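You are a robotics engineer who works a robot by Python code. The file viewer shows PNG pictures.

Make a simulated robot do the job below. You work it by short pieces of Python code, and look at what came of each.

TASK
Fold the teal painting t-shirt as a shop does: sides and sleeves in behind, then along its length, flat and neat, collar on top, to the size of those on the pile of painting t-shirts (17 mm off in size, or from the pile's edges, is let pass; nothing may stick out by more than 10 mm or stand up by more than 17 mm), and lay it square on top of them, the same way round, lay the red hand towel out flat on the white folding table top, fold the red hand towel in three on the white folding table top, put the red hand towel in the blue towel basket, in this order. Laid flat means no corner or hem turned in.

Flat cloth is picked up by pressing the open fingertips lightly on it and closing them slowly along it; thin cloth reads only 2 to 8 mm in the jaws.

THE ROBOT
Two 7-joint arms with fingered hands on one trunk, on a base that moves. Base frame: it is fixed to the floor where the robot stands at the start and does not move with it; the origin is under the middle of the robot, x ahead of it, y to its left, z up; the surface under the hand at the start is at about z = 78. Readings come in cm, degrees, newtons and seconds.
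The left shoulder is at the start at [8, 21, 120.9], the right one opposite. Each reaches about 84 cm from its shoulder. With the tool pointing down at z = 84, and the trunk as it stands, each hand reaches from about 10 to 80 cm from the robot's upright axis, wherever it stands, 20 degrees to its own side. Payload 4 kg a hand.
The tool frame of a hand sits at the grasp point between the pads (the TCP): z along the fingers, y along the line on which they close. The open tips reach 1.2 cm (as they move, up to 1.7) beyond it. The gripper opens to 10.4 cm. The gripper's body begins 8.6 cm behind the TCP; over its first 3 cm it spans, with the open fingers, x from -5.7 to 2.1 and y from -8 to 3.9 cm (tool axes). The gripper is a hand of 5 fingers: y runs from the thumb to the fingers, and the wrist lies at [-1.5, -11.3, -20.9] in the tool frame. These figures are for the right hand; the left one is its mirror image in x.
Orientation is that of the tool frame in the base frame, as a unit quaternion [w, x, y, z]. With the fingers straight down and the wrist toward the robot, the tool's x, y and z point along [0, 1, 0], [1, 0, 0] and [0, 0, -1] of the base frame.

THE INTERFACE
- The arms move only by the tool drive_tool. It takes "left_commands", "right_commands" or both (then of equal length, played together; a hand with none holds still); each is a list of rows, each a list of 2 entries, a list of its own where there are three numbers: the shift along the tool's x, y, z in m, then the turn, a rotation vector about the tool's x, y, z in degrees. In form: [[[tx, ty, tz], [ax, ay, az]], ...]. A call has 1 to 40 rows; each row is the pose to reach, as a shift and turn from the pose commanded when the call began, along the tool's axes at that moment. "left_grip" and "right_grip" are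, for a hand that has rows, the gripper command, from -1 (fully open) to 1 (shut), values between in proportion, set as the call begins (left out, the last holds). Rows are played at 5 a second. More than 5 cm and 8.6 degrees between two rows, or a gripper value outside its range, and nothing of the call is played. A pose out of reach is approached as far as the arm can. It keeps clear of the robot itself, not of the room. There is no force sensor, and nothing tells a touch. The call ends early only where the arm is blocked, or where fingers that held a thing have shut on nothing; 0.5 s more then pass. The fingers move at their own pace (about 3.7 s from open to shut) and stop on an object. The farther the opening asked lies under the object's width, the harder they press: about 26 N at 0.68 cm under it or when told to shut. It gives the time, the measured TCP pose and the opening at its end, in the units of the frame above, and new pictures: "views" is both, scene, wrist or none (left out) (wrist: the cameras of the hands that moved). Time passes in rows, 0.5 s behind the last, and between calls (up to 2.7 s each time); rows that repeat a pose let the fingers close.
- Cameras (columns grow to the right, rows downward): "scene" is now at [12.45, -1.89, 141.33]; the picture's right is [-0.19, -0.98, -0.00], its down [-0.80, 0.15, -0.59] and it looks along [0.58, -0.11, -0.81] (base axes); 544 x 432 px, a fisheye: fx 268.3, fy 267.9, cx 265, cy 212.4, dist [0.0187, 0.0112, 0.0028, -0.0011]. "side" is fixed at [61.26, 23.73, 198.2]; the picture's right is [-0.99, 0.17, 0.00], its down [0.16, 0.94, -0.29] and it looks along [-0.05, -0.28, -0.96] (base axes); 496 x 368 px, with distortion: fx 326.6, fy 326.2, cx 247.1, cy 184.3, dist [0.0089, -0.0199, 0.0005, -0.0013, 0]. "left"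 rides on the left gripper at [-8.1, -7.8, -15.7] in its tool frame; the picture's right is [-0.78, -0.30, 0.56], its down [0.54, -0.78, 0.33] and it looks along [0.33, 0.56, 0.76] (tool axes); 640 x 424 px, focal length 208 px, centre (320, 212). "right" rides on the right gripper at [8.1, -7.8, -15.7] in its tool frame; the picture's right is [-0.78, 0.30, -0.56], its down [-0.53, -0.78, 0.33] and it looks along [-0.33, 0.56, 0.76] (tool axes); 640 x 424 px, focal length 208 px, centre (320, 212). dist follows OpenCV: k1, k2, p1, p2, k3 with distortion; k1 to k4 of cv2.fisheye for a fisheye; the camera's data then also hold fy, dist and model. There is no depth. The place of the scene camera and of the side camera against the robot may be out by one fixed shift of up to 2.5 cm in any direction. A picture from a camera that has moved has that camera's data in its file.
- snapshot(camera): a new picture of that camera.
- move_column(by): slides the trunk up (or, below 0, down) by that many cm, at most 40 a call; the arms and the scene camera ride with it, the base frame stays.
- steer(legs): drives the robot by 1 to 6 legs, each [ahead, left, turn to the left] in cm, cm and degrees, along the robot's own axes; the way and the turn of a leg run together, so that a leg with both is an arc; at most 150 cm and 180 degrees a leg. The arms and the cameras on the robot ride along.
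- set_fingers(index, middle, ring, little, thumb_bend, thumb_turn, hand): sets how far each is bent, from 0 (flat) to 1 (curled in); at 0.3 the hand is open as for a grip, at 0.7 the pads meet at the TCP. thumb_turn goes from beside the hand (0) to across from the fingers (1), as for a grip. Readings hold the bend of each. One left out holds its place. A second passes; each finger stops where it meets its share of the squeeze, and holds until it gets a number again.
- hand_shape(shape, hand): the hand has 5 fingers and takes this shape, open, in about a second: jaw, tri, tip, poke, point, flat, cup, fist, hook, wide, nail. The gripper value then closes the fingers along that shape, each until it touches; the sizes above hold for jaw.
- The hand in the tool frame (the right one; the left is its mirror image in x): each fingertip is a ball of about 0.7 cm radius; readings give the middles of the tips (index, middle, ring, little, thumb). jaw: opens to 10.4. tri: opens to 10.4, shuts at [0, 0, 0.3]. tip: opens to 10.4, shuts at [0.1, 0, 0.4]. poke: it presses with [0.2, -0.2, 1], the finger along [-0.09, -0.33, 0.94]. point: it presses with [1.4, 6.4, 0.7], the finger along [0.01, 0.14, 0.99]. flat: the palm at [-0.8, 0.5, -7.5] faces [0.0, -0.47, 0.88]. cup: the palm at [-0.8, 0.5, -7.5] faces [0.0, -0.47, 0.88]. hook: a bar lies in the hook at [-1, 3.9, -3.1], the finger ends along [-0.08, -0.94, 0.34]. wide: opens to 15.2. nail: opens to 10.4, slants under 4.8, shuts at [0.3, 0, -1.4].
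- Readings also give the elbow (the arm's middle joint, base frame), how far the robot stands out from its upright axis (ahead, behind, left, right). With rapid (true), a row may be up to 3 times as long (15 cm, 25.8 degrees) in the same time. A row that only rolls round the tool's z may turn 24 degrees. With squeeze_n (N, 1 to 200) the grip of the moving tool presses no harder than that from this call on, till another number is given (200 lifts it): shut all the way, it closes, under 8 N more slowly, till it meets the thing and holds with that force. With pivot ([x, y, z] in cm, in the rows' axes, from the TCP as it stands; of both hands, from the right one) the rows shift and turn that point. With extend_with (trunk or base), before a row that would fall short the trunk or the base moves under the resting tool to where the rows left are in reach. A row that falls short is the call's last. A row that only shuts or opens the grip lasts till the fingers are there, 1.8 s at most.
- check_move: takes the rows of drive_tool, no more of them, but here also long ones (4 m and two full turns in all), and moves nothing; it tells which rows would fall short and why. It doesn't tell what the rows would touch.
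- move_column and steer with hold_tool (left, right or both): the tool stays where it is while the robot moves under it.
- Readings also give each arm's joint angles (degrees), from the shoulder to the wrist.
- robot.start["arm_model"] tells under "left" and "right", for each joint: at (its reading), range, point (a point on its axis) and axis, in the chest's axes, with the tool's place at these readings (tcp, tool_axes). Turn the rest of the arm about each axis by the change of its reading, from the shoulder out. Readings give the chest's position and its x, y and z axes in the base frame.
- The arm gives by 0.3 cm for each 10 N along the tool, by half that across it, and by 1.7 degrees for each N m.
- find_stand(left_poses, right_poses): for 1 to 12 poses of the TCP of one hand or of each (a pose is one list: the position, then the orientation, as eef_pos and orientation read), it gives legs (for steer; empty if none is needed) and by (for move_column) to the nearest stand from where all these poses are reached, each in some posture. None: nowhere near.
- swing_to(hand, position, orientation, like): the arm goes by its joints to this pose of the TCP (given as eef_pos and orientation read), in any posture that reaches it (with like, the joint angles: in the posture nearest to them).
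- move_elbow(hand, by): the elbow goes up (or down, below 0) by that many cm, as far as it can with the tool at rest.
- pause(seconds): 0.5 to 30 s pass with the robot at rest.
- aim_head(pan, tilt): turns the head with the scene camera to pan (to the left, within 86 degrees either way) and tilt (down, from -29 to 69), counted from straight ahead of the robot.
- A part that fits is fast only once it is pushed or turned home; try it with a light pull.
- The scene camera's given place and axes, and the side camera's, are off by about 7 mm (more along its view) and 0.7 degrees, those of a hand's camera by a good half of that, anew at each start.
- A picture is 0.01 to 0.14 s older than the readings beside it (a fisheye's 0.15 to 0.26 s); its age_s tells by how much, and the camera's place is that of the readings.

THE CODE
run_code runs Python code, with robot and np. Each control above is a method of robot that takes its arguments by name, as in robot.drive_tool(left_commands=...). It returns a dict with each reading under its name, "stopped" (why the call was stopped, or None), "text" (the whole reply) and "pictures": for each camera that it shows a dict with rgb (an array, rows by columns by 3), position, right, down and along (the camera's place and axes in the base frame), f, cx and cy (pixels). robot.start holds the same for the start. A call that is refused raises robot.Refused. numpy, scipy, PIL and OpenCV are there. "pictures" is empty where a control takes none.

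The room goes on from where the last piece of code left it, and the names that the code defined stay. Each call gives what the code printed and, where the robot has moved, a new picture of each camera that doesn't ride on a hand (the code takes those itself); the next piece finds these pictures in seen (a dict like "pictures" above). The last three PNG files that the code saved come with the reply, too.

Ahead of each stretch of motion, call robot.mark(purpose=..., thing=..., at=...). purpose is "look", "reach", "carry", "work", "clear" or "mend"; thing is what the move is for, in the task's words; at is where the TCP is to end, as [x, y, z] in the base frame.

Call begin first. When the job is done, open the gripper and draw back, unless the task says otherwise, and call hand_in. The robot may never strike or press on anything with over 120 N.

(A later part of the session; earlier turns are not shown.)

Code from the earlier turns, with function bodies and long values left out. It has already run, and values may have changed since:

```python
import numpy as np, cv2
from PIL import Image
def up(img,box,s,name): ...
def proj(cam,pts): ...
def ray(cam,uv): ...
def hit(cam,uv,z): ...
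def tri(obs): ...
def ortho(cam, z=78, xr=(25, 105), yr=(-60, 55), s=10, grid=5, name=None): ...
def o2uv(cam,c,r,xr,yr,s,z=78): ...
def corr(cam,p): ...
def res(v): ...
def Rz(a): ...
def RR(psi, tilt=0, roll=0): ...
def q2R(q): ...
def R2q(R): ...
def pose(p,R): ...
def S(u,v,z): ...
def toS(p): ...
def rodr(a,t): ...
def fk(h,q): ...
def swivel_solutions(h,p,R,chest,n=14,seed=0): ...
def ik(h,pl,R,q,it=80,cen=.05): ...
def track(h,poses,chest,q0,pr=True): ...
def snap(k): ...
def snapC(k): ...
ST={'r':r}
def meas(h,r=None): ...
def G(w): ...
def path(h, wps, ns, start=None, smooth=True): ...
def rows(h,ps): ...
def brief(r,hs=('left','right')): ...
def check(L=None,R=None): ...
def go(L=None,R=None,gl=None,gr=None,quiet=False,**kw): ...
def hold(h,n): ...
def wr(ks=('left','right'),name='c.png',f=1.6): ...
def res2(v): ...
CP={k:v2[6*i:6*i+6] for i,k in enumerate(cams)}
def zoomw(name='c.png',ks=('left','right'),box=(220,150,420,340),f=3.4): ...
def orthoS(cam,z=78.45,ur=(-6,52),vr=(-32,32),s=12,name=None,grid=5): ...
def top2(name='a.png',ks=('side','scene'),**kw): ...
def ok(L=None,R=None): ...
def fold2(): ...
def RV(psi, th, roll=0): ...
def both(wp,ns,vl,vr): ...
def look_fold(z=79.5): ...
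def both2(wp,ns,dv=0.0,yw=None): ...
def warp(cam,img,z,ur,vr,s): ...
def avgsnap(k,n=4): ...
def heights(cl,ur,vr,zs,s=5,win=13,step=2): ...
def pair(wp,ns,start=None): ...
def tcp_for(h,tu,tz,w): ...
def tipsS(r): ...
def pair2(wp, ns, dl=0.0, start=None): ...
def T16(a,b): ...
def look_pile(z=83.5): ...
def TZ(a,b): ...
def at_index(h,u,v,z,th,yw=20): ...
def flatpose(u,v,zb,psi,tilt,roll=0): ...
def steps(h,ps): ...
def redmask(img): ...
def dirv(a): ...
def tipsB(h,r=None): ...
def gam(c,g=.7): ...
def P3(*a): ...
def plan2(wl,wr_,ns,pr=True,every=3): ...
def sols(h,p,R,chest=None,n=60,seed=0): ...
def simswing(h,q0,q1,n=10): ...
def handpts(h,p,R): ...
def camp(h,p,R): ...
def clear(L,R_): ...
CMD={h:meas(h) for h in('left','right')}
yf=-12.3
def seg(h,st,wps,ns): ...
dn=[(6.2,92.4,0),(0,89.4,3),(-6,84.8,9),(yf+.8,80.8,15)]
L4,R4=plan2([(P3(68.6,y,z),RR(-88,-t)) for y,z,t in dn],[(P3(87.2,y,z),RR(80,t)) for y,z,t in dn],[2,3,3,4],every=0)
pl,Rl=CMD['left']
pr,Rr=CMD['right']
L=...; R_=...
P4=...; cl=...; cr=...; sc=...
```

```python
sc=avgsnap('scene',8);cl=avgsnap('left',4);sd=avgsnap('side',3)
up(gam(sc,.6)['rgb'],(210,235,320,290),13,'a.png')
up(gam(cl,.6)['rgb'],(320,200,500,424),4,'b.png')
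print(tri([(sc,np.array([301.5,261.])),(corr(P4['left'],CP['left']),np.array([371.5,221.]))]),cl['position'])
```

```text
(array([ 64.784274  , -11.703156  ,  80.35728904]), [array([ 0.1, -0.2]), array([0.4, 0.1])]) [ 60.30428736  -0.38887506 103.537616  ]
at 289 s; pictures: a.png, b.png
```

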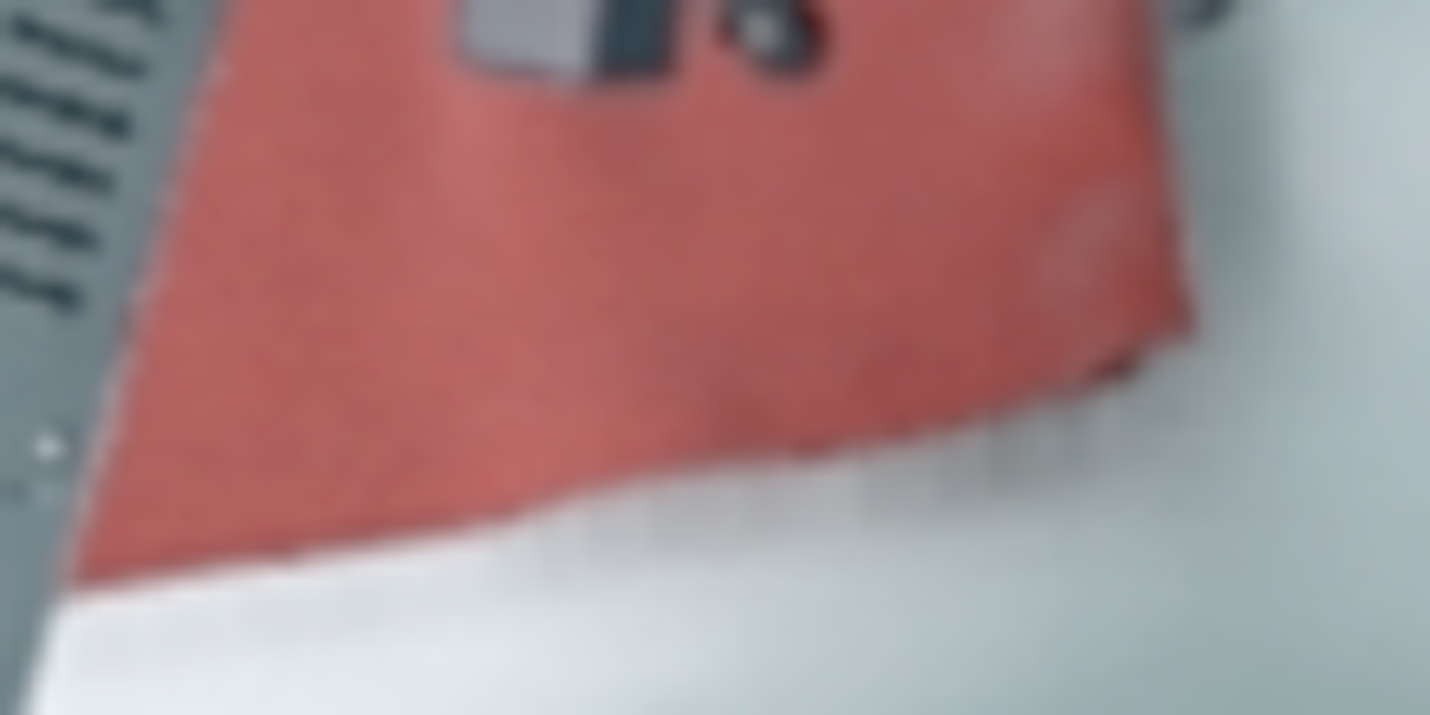

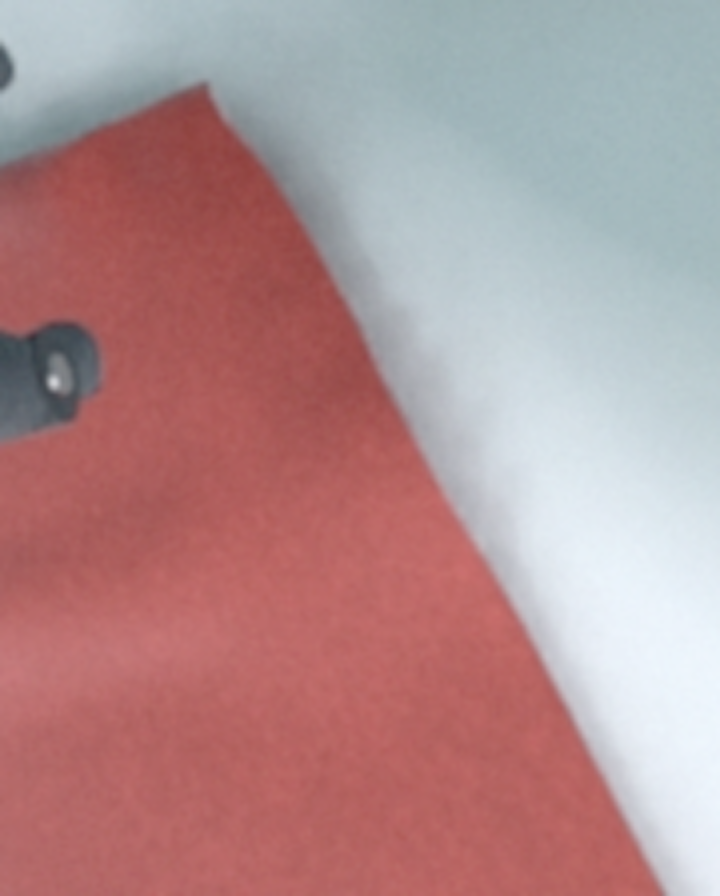

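```python
w=5.6
RL=RR(-89,3);RRt=RR(82,-1.5)
pL=P3(69.0,1.8,79.15);pR=P3(87.0,2.1,79.1)
L1,R1=plan2([(pL+[0,-.5,3],RL),(pL,RL)],[(pR+[0,-.5,3],RRt),(pR,RRt)],[4,2],every=0)
L2=seg('left',L1[-1],[(pL+2.8*dirv(-89),RL)],[9]);R2=seg('right',R1[-1],[(pR-2.8*dirv(86),RRt)],[9]);L2+=[L2[-1]]*3;R2+=[R2[-1]]*3
print(ok(L1+L2,R1+R2))
robot.mark(purpose='reach',thing='red hand towel (second fold line)',at=[float(x) for x in pR])
if ok(L1+L2,R1+R2)[0]:
    r=go(L1,R1)
    r=go(L2,R2,gl=1,gr=1)
    P4=wr()
```

```text
(np.float64(3.75), np.float64(0.79)) (np.float64(3.87), np.float64(0.62)) (True, 'every row is in reach')
sep [18.2 18.1 18.  18.  18.  18. ]
(True, 'every row is in reach')
t 291.2 stopped None chest z 120.98
  left [69.01  1.85 79.56] dev [0.01 0.05 0.41] [-0.1 -0.4 -0.1] w 5.6 bend [0.49, 0.49, 0.49, 0.49, 0.48, 1.0] q [-30  22  16  79  33 -88 -72] el [41.7, 21.1, 92.5]
    tips z [79.35 79.42 79.81 80.94 79.07] y [3.5, 3.55, 3.5, 3.72, -3.66]
  right [87.03  2.21 79.49] dev [0.03 0.11 0.39] [-0.  -0.1 -0.3] w 5.63 bend [0.49, 0.49, 0.48, 0.49, 0.48, 1.0] q [  6  62 -62  29  87 -64 -73] el [59.6, -20.3, 105.9]
    tips z [78.98 78.98 79.31 80.6  79.35] y [3.42, 3.34, 3.59, 3.71, -3.84]
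t 294.1 stopped None chest z 120.95
  left [69.14 -1.03 79.63] dev [ 0.09 -0.03  0.48] [-0.4 -0.3  0. ] w 0.0 bend [0.7, 0.71, 0.71, 0.72, 0.66, 1.0] q [-32  24  14  77  32 -86 -70] el [42.3, 20.3, 92.8]
    tips z [79.2  79.19 79.67 80.92 79.1 ] y [0.27, 0.38, 0.15, 0.2, -1.52]
  right [86.77 -0.5  79.61] dev [-0.03  0.19  0.51] [ 0.   0.  -0.1] w 0.0 bend [0.67, 0.7, 0.72, 0.72, 0.69, 1.0] q [ 11  61 -61  32  86 -66 -75] el [58.9, -22.1, 105.4]
    tips z [79.11 79.08 79.6  80.74 79.24] y [0.57, 0.44, -0.04, 0.19, -1.15]
at 294 s; pictures: scene, side, c.png
```

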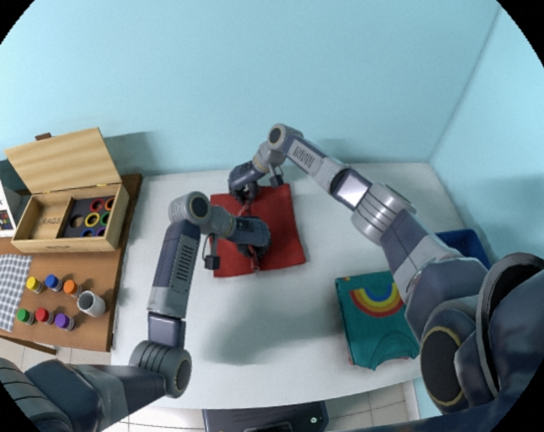

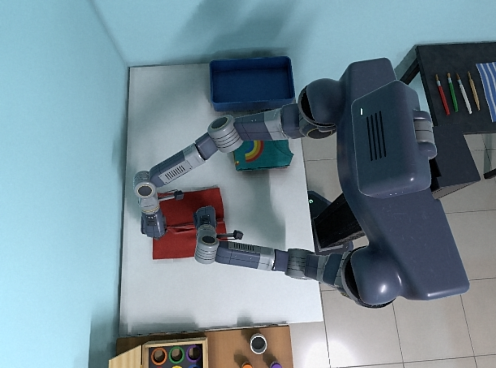

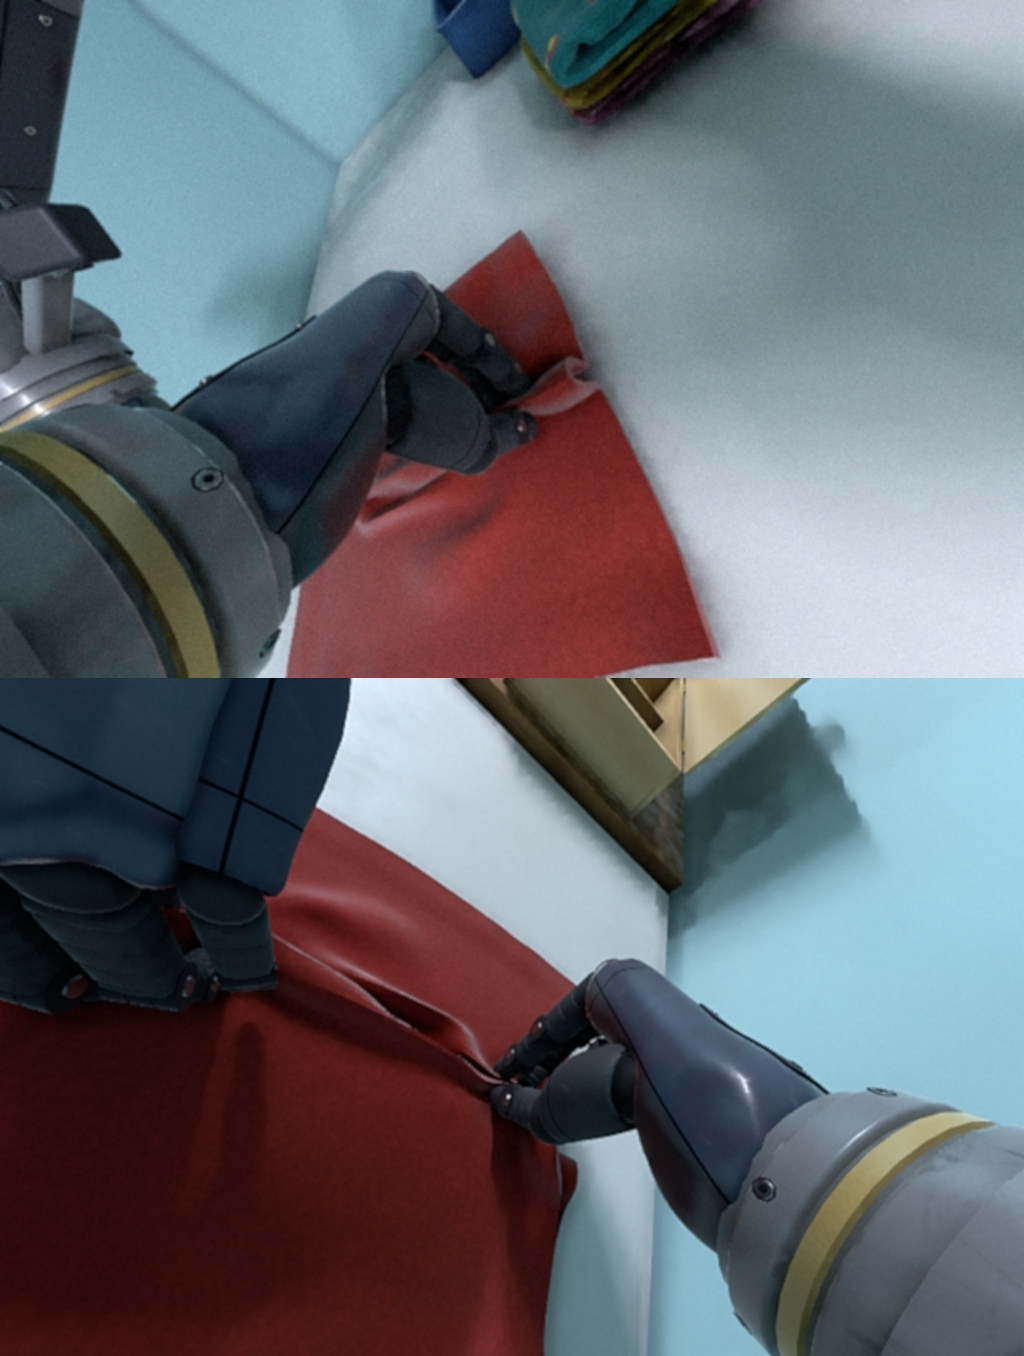

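```python
pl,Rl=CMD['left'];pr,Rr=CMD['right']
robot.mark(purpose='work',thing='red hand towel (fold the second third under)',at=[87,-7,88])
L,R_=plan2([(P3(69.0,-1.6,82),RR(-89,2)),(P3(69,-5.5,88),RR(-91,0))],[(P3(86.9,-1.4,82),RR(82,-1)),(P3(86.9,-6.5,88),RR(79,0))],[2,3],every=0)
if ok(L,R_)[0]:
    r=go(L,R_)
    P4=wr()
    sd=snapC('side');sc=snapC('scene')
    Image.fromarray(np.hstack([cv2.resize(gam(sc)['rgb'][160:300,190:330],None,fx=5.5,fy=5.5,interpolation=cv2.INTER_CUBIC),cv2.resize(gam(sd)['rgb'][150:290,120:260],None,fx=5.5,fy=5.5,interpolation=cv2.INTER_CUBIC)])).save('a.png')
```

```text
(np.float64(2.84), np.float64(0.94)) (np.float64(3.21), np.float64(1.05)) (True, 'every row is in reach')
sep [17.9 17.9 17.9 17.9 17.9]
t 295.8 stopped None chest z 120.88
  left [69.   -5.38 88.04] dev [0.   0.12 0.04] [0.  0.3 0.2] w 0.0 bend [0.69, 0.71, 0.71, 0.72, 0.68, 1.0] q [-36  35  10  80  27 -96 -57] el [46.1, 16.9, 95.2]
    tips z [87.65 87.59 88.04 89.27 87.66] y [0.37, 0.28, 0.15, 0.2, -1.43]
  right [86.89 -6.43 87.96] dev [-0.01  0.07 -0.04] [0.  0.1 0.1] w 0.0 bend [0.67, 0.7, 0.72, 0.72, 0.69, 1.0] q [ 24  65 -63  48  87 -74 -66] el [57.7, -28.2, 107.3]
    tips z [87.41 87.62 87.94 89.09 87.56] y [0.54, 0.44, -0.04, 0.19, -1.05]
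at 296 s; pictures: scene, side, c.png, a.png
```

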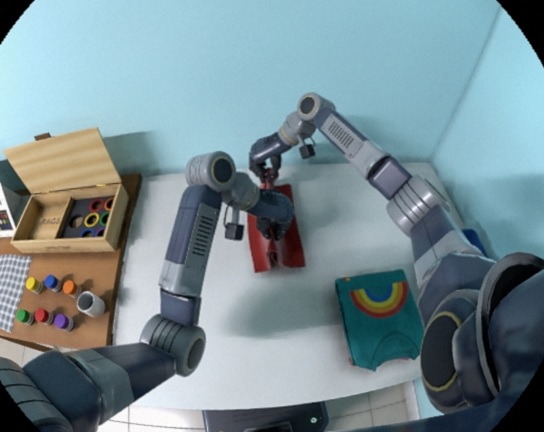

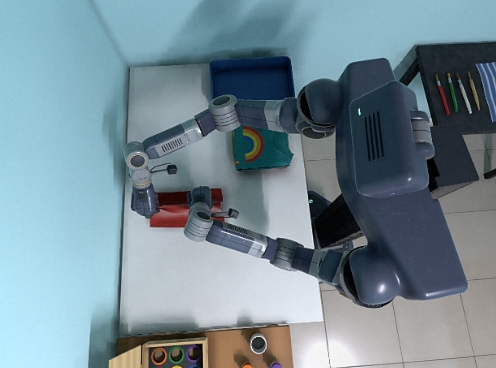

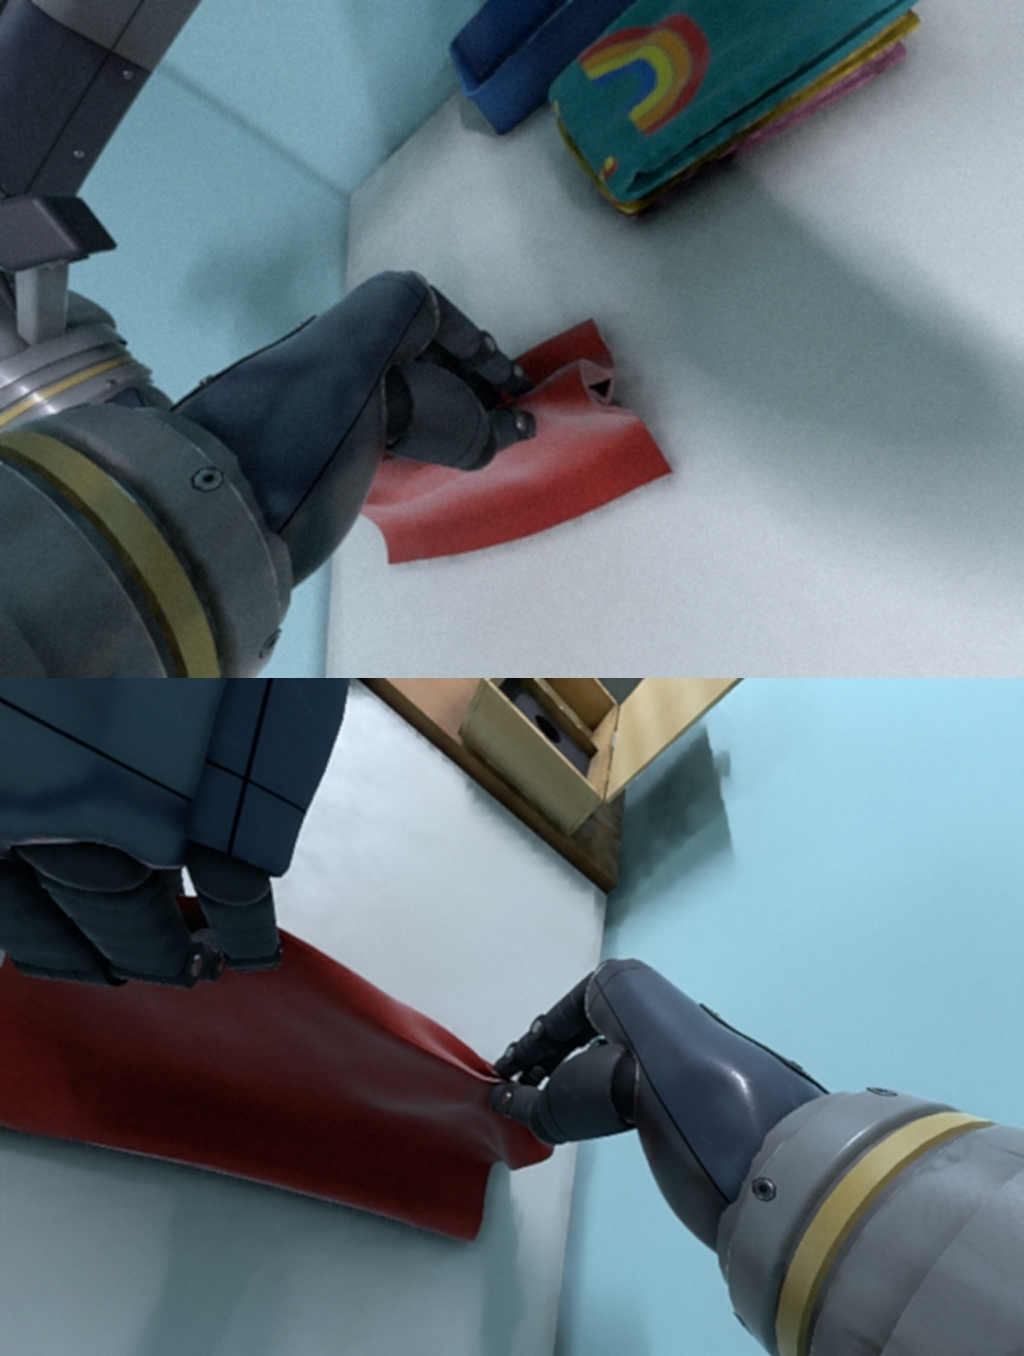

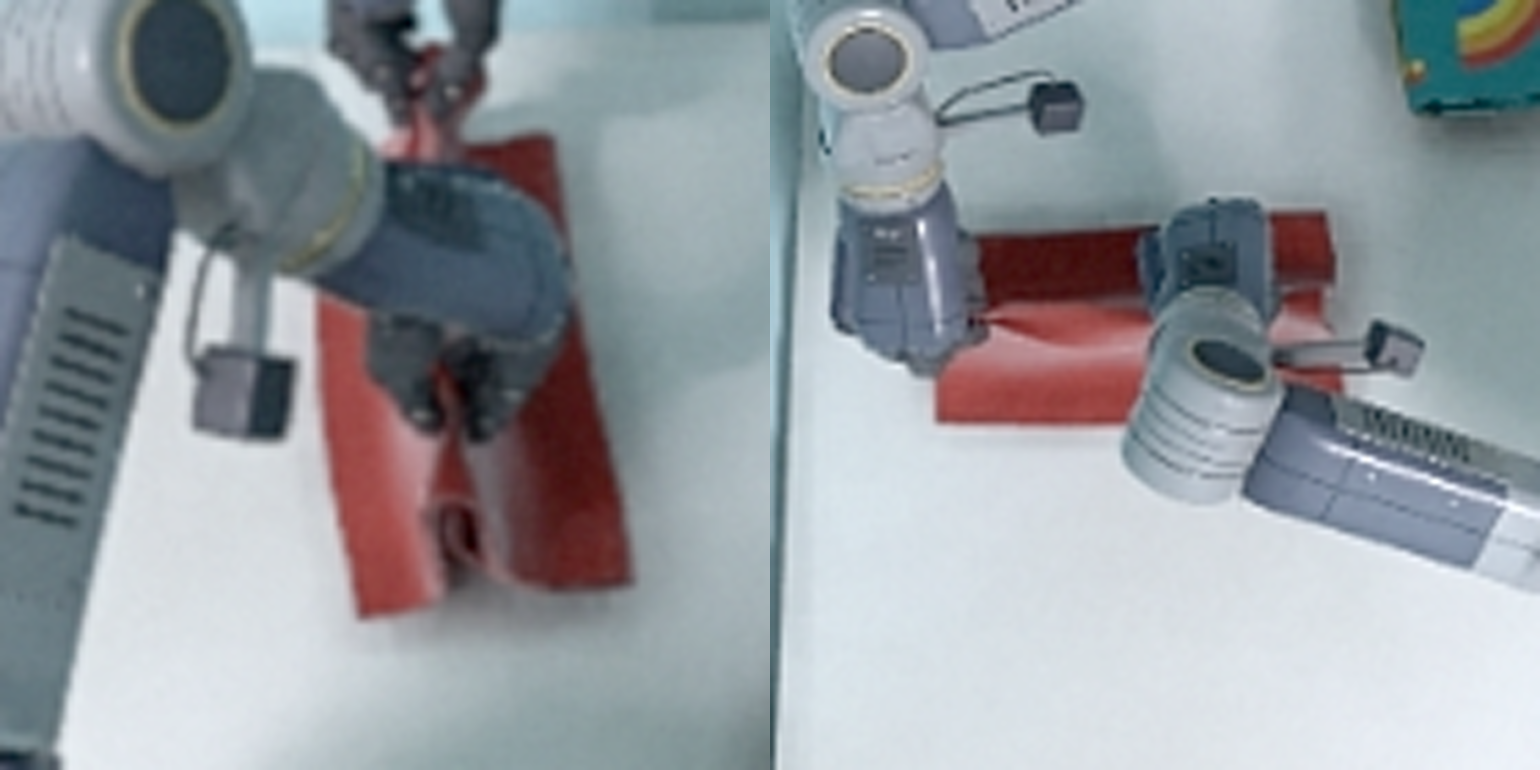

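```python
sc=avgsnap('scene',8);cl=avgsnap('left',6);sd=avgsnap('side',3);cr=avgsnap('right',6)
Image.fromarray(np.hstack([cv2.resize(gam(sc,.55)['rgb'][225:280,245:310],None,fx=12,fy=12,interpolation=cv2.INTER_CUBIC),cv2.resize(gam(cl,.55)['rgb'][190:300,330:440],None,fx=6,fy=6,interpolation=cv2.INTER_CUBIC)])).save('a.png')
up(gam(cr,.5)['rgb'],(240,220,380,370),7,'b.png')
print(proj(cr,[[92.7,-1.4,78.4],[92.3,-6,78.4],[91.6,-14.3,79]]))
Image.fromarray(np.hstack([ortho(gam(c,.6),78.6,(60,98),(-20,8),22,2) for c in (sd,sc)])).save('c.png')
```

```text
[[321.47541665 243.31706214]
 [314.56041979 273.12785714]
 [301.26294759 342.23986153]]
at 296 s; pictures: a.png, b.png, c.png
```

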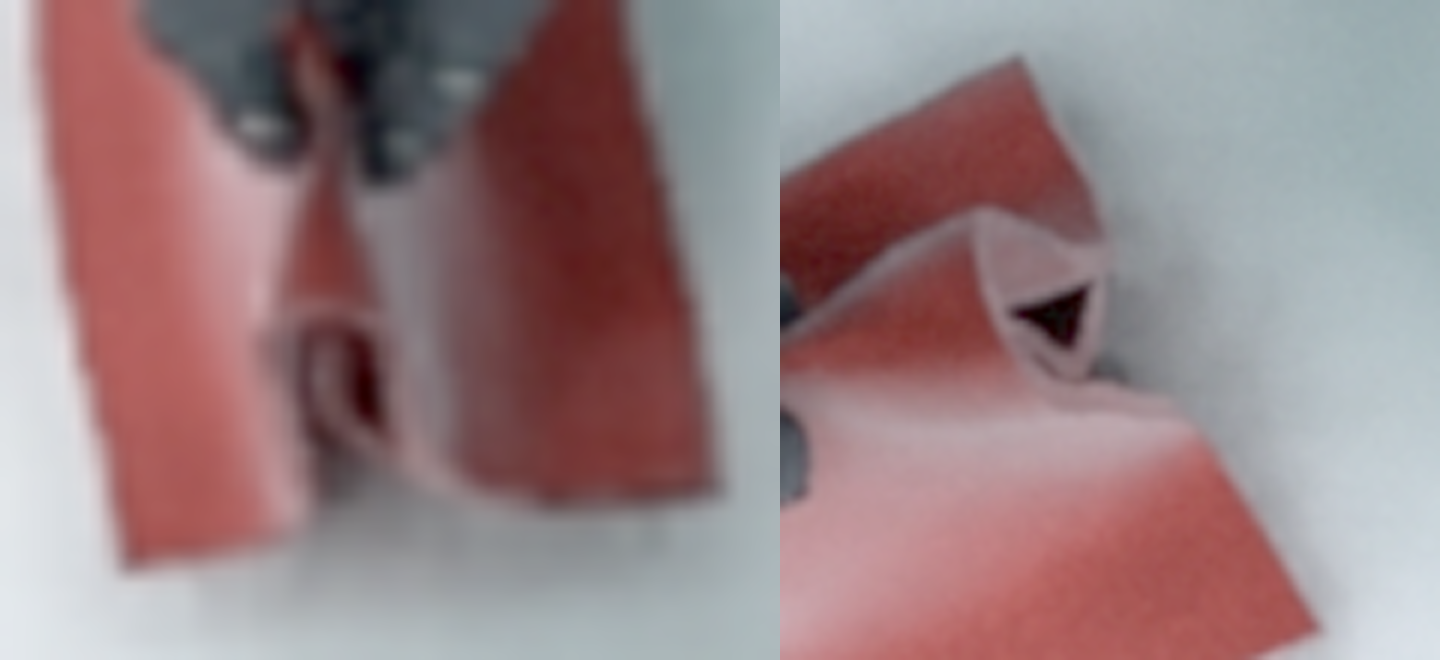

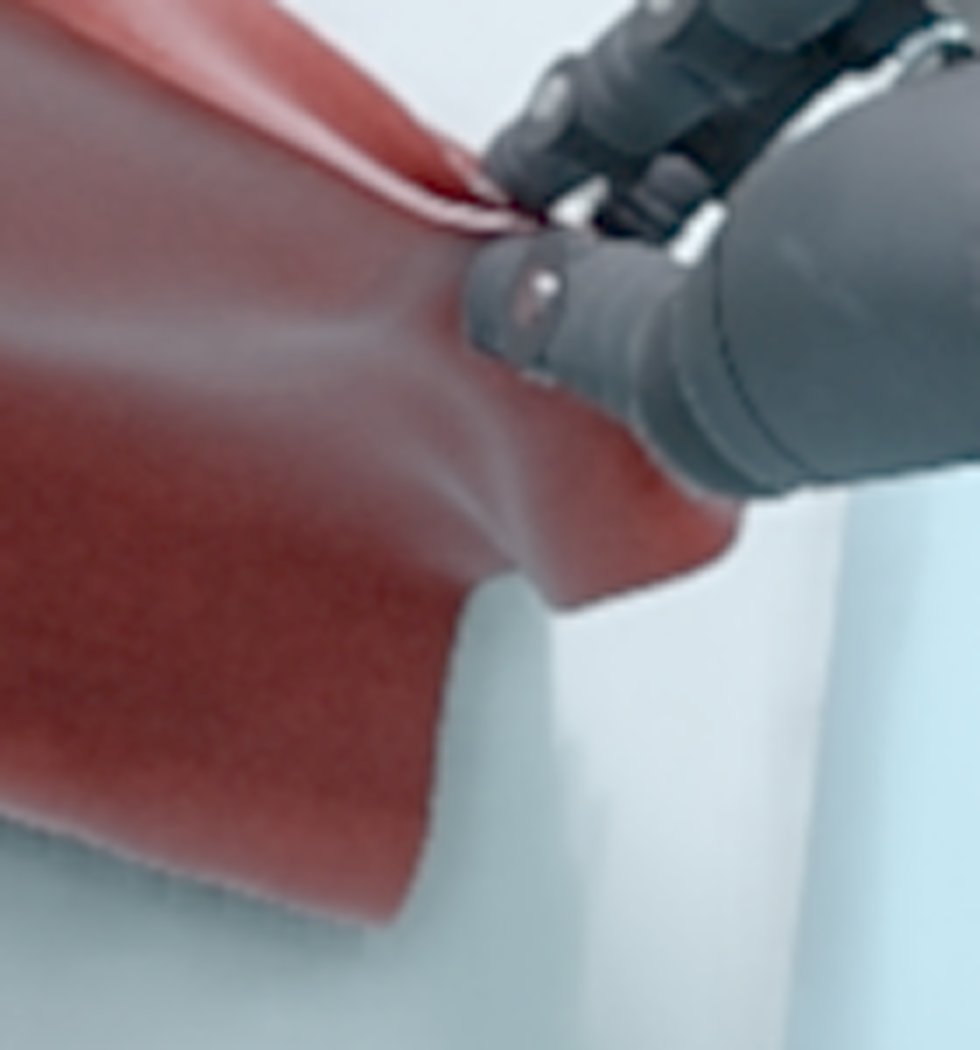

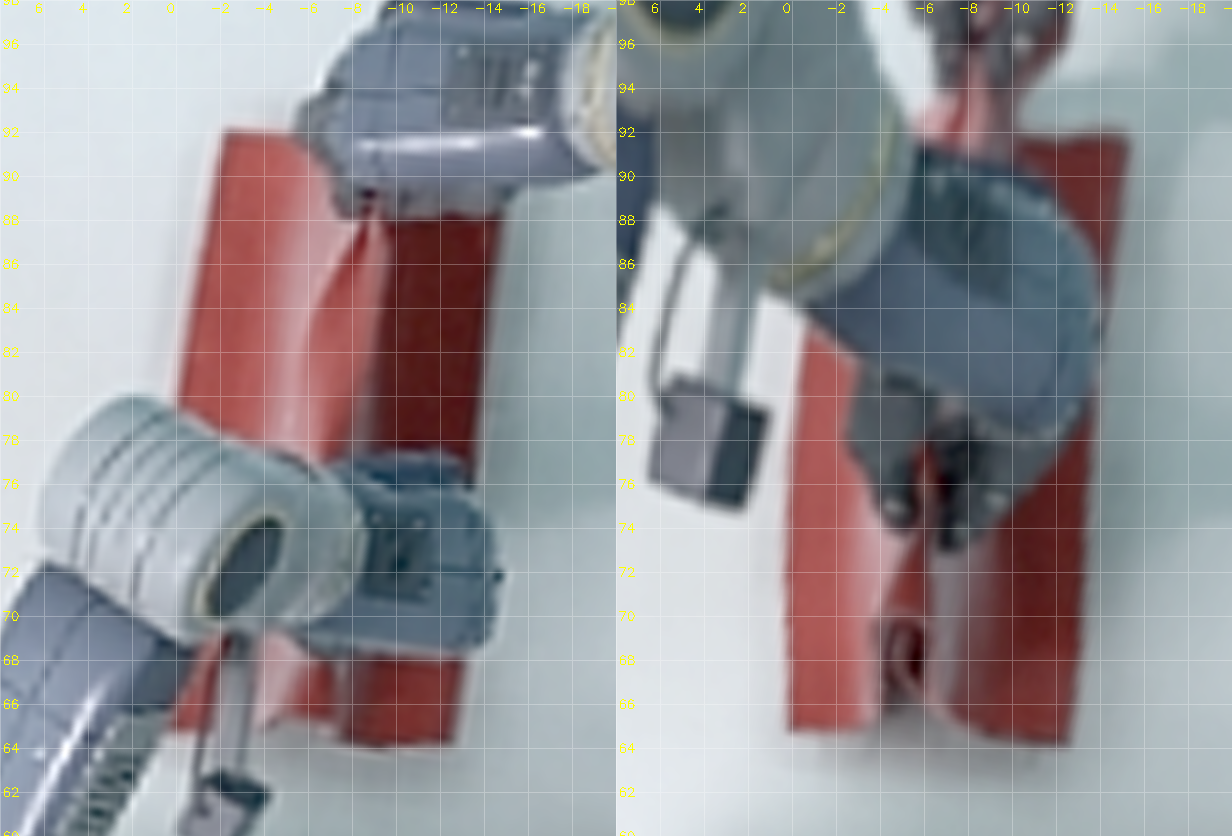

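```python
L,R_=plan2([(P3(69,-11.6,93.0),RR(-93,0))],[(P3(86.85,-13.0,93.0),RR(77,0))],[4],every=0)
robot.mark(purpose='work',thing='red hand towel (fold the second third under)',at=[87,-13,93])
if ok(L,R_)[0]:
    r=go(L,R_)
    P4=wr()
    sd=snapC('side');sc=snapC('scene')
    Image.fromarray(np.hstack([cv2.resize(gam(sc,.6)['rgb'][200:285,255:340],None,fx=9,fy=9,interpolation=cv2.INTER_CUBIC),cv2.resize(gam(P4['left'],.6)['rgb'][180:333,270:423],None,fx=5,fy=5,interpolation=cv2.INTER_CUBIC)])).save('a.png')
```

```text
(np.float64(1.97), np.float64(0.5)) (np.float64(2.05), np.float64(0.5)) (True, 'every row is in reach')
sep [17.9 17.9 17.9 17.9]
t 297.6 stopped None chest z 120.93
  left [ 68.98 -11.61  93.03] dev [-0.02 -0.01  0.03] [0.1 0.2 0.3] w 0.0 bend [0.69, 0.71, 0.71, 0.72, 0.68, 1.0] q [-41  46   9  72  25 -97 -52] el [48.6, 12.9, 98.5]
    tips z [92.64 92.59 93.04 94.27 92.65] y [0.37, 0.26, 0.15, 0.2, -1.43]
  right [ 86.83 -13.04  93.  ] dev [-0.02 -0.04  0.  ] [0.3 0.2 0.3] w 0.0 bend [0.67, 0.7, 0.72, 0.72, 0.69, 1.0] q [ 31  69 -60  50  88 -82 -66] el [56.7, -31.5, 109.1]
    tips z [92.45 92.5  92.98 94.12 92.6 ] y [0.54, 0.48, -0.04, 0.19, -1.05]
at 300 s; pictures: scene, side, c.png, a.png
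```

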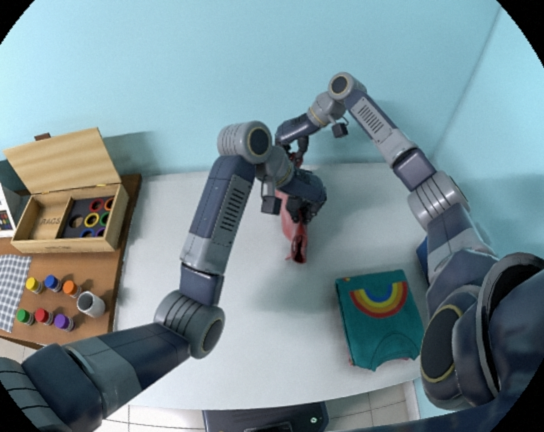

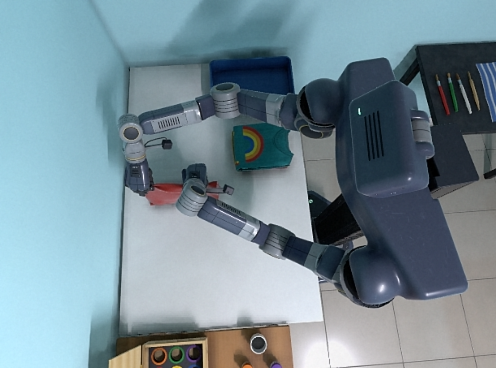

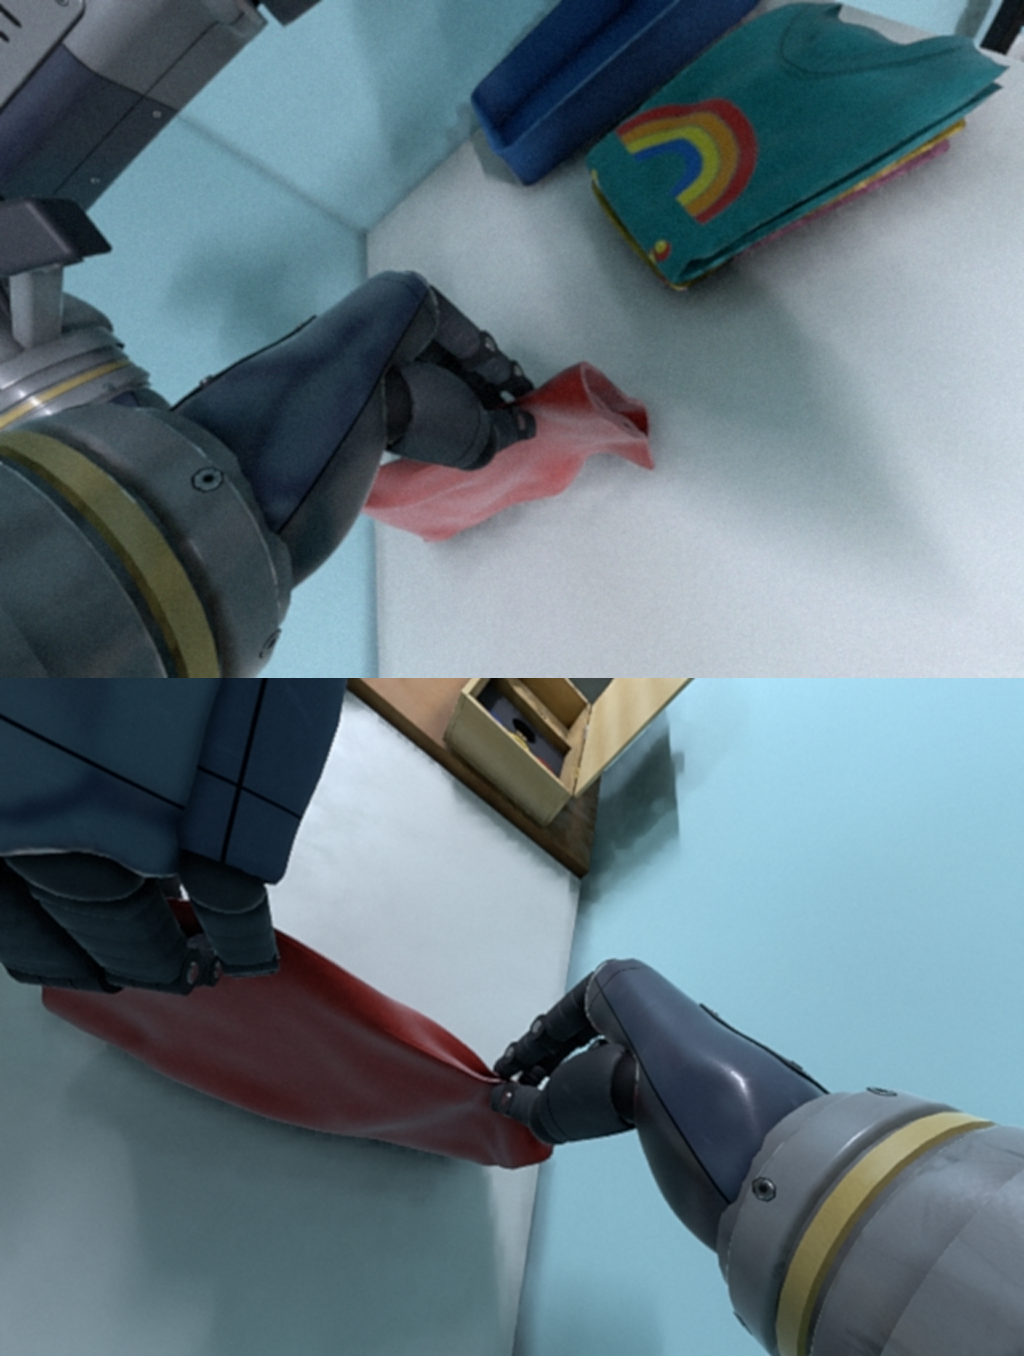

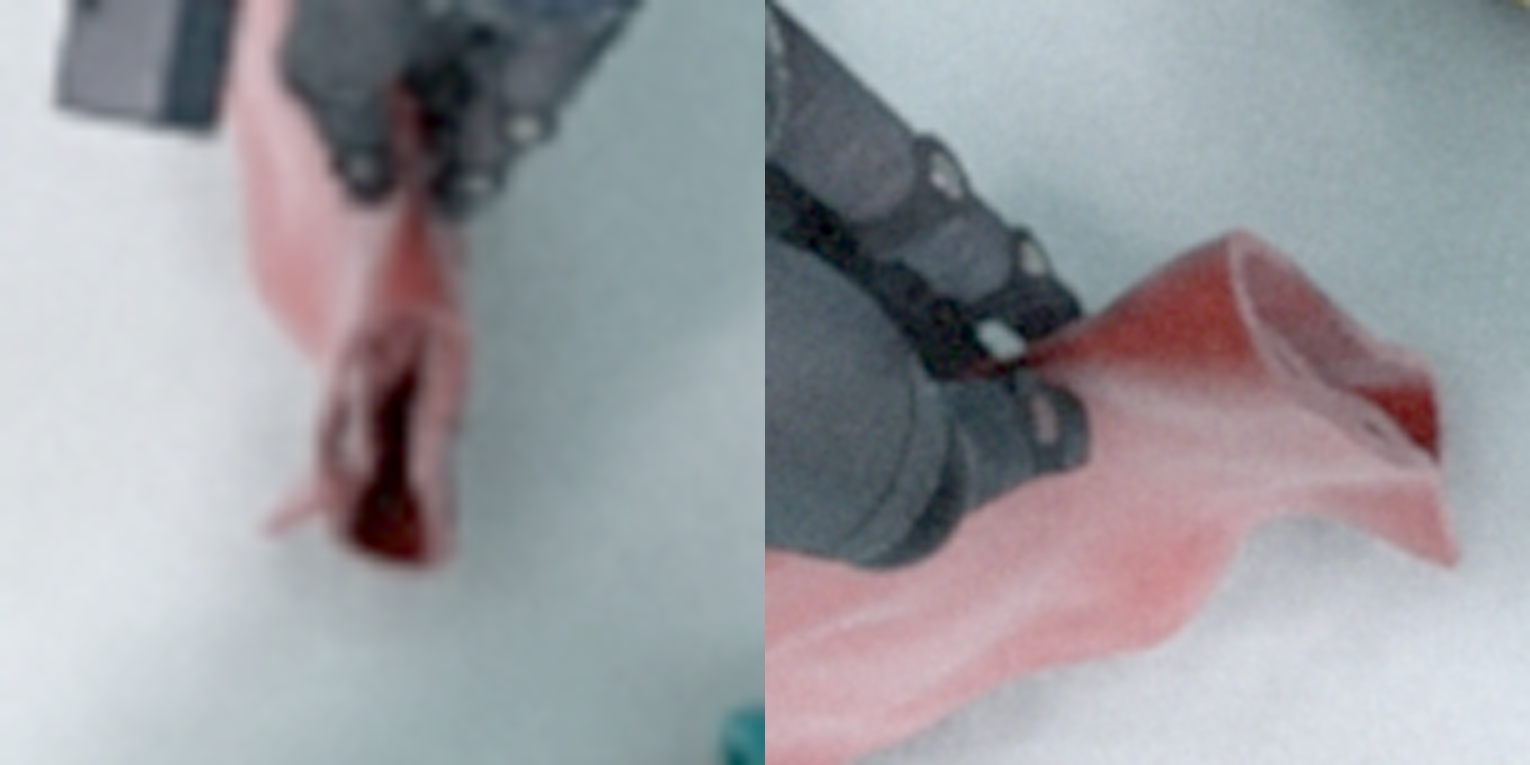

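```python
sc=avgsnap('scene',6);cl=avgsnap('left',6);sd=avgsnap('side',4)
print('B',tri([(sc,np.array([284.4,259.1])),(cl,np.array([408,293.]))]))
print('fold',tri([(sc,np.array([302,262.5])),(cl,np.array([404.5,256.]))]))
up(gam(cl,.6)['rgb'],(215,210,425,355),7,'a.png')
ortho(gam(sd,.6),80,(60,98),(-22,0),28,2,'b.png')
for nm,uv in dict(B=(408,293),w1=(363,283),w2=(351,307),mid=(320,313),w3=(290,332),A=(266,338)).items():
    print(nm,[hit(cl,np.array(uv,float),z).round(1)[:2] for z in (79,81,83)])
```

```text
B (array([66.47847365, -7.37367328, 79.75159115]), [array([-1.5,  0.1]), array([-1.4, -3.1])])
fold (array([ 64.50562637, -11.43369781,  79.85916533]), [array([-1.6,  0.6]), array([-2.2, -2.7])])
B [array([66.7, -7.1]), array([66.3, -6.8]), array([65.9, -6.6])]
w1 [array([ 71.5, -10.8]), array([ 70.8, -10.3]), array([70.1, -9.8])]
w2 [array([74.7, -8.7]), array([73.8, -8.4]), array([72.9, -8. ])]
mid [array([ 79.9, -10. ]), array([78.6, -9.6]), array([77.4, -9.2])]
w3 [array([86.4, -9.7]), array([84.7, -9.3]), array([83. , -8.9])]
A [array([ 91.8, -10.7]), array([ 89.8, -10.2]), array([87.7, -9.7])]
at 301 s; pictures: a.png, b.png
```

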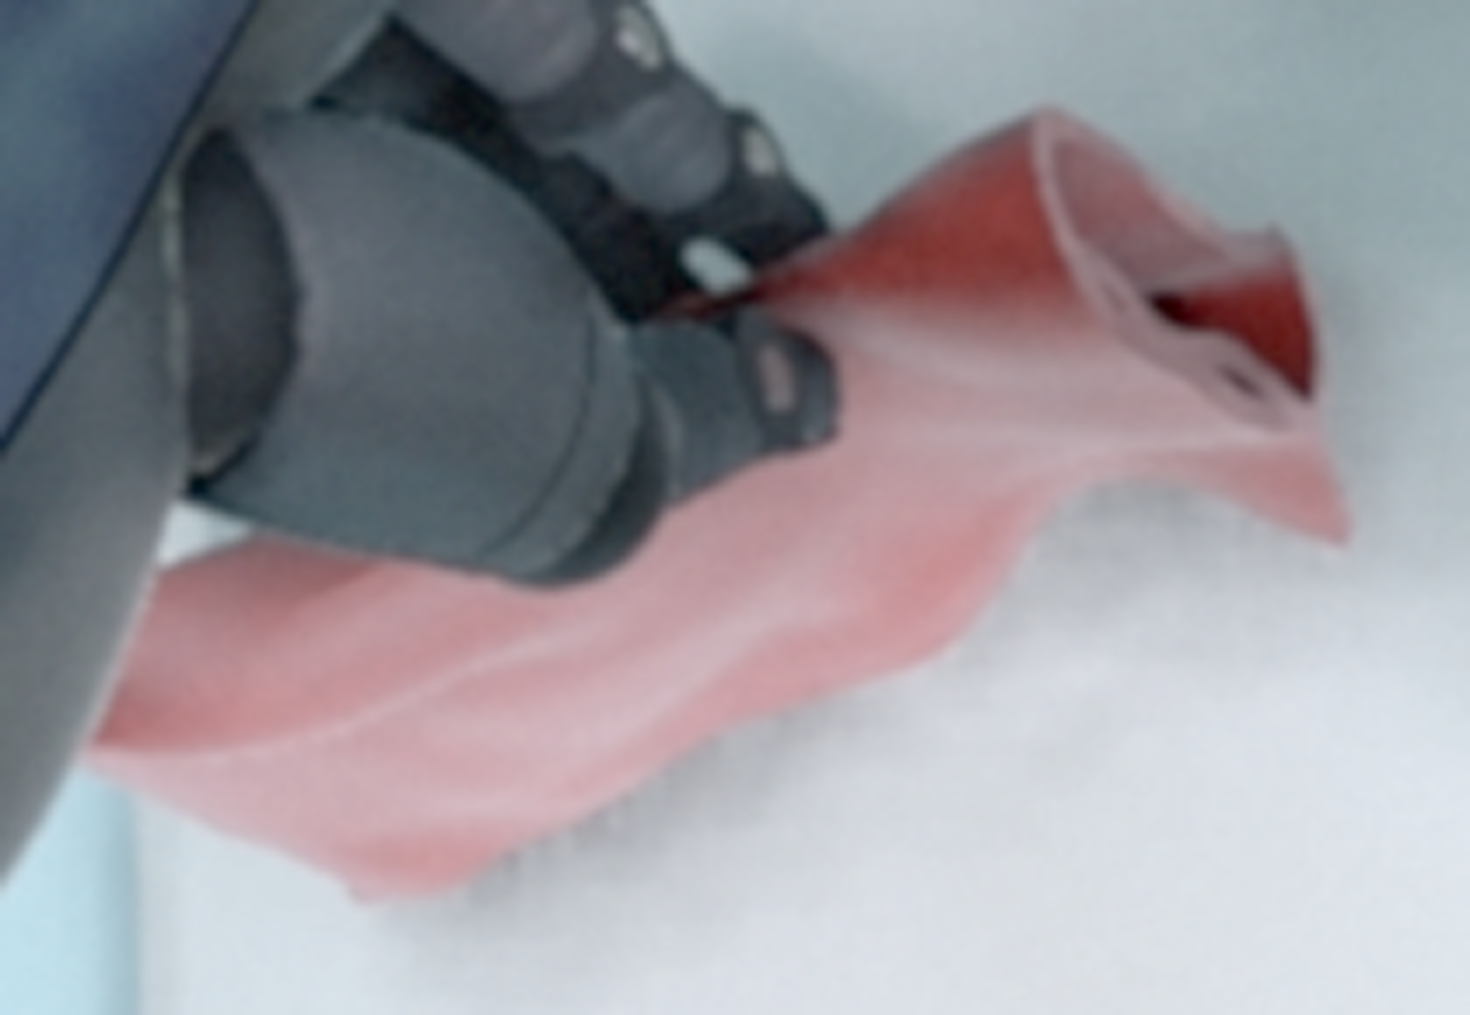

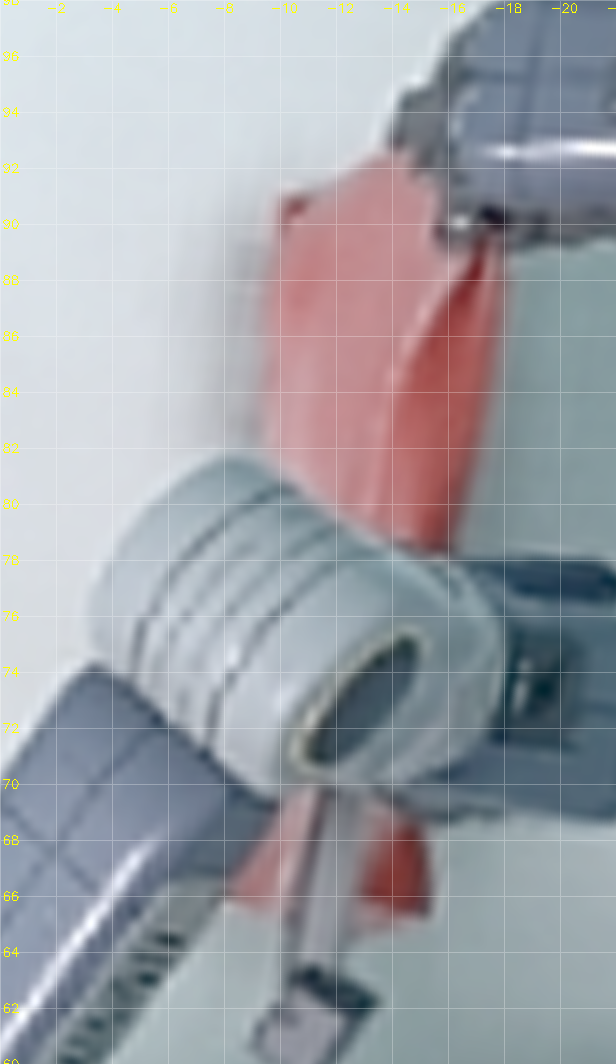

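```python
L,R_=plan2([(P3(64.2,12.0,94.0),RR(-93,0))],[(P3(82.05,10.6,94.0),RR(77,0))],[8],every=4)
# same moves relative to the base, to test the lay-down before driving back
dn=[(11.2,92.6,0),(5.6,89.8,3),(0.5,85,9),(-3.2,81.0,15)]
def laypaths(x0,st=None):
    wl=[(P3(x0,y+.7,z),RR(-93,-t)) for y,z,t in dn];wr2=[(P3(x0+17.85,y-.7,z),RR(77,t)) for y,z,t in dn]
    return path('left',wl,[1,3,3,3],start=st and st[0]),path('right',wr2,[1,3,3,3],start=st and st[1])
La,Ra=laypaths(64.2,(L[-1],R_[-1]));print(ok(L+La,R_+Ra))
track('left',La[2::3],ST['r']['chest position'],ST['r']['left_joint angles']);track('right',Ra[2::3],ST['r']['chest position'],ST['r']['right_joint angles'])
sd=avgsnap('side',3);ortho(gam(sd),78.05,(22,60),(-25,30),20,2,'a.png')
```

```text
(np.float64(3.01), np.float64(0.0)) (np.float64(3.01), np.float64(0.0)) (True, 'every row is in reach')
sep [17.9 17.9 17.9 17.9 17.9 17.9 17.9 17.9]
l [67.  0. 94.] err 0.0 [ 14  46 -54  93  65 -88 -36] elbow [54. 33. 99.] margin 27@6
l [64. 12. 94.] err 0.0 [ 49  64 -83 106  90 -74 -41] elbow [ 50.  47. 107.] margin 40@6
r [84. -1. 94.] err 0.0 [ 23  67 -65  60  85 -74 -50] elbow [ 58. -28. 109.] margin 41@6
r [82. 11. 94.] err 0.0 [  9  68 -64  61  79 -69 -36] elbow [ 61. -22. 109.] margin 46@6
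(True, 'every row is in reach')
l [64.  9. 91.] err 0.0 [ 34  40 -64 103  66 -92 -43] elbow [48. 38. 97.] margin 23@6
l [64.  3. 87.] err 0.0 [ 26  54 -83  95  69 -72 -30] elbow [ 55.  39. 103.] margin 42@6
l [64. -1. 82.] err 0.0 [ 13  53 -83  85  63 -70 -26] elbow [ 57.  33. 103.] margin 44@6
r [82.  7. 91.] err 0.0 [ 15  62 -64  63  78 -67 -42] elbow [ 59. -25. 106.] margin 47@6
r [82.  1. 87.] err 0.0 [ 25  53 -62  63  80 -67 -56] elbow [ 55. -27. 102.] margin 48@6
r [82. -3. 82.] err 0.0 [ 29  46 -56  58  84 -68 -72] elbow [ 51. -28.  99.] margin 47@6
at 301 s; pictures: scene, side, a.png
```

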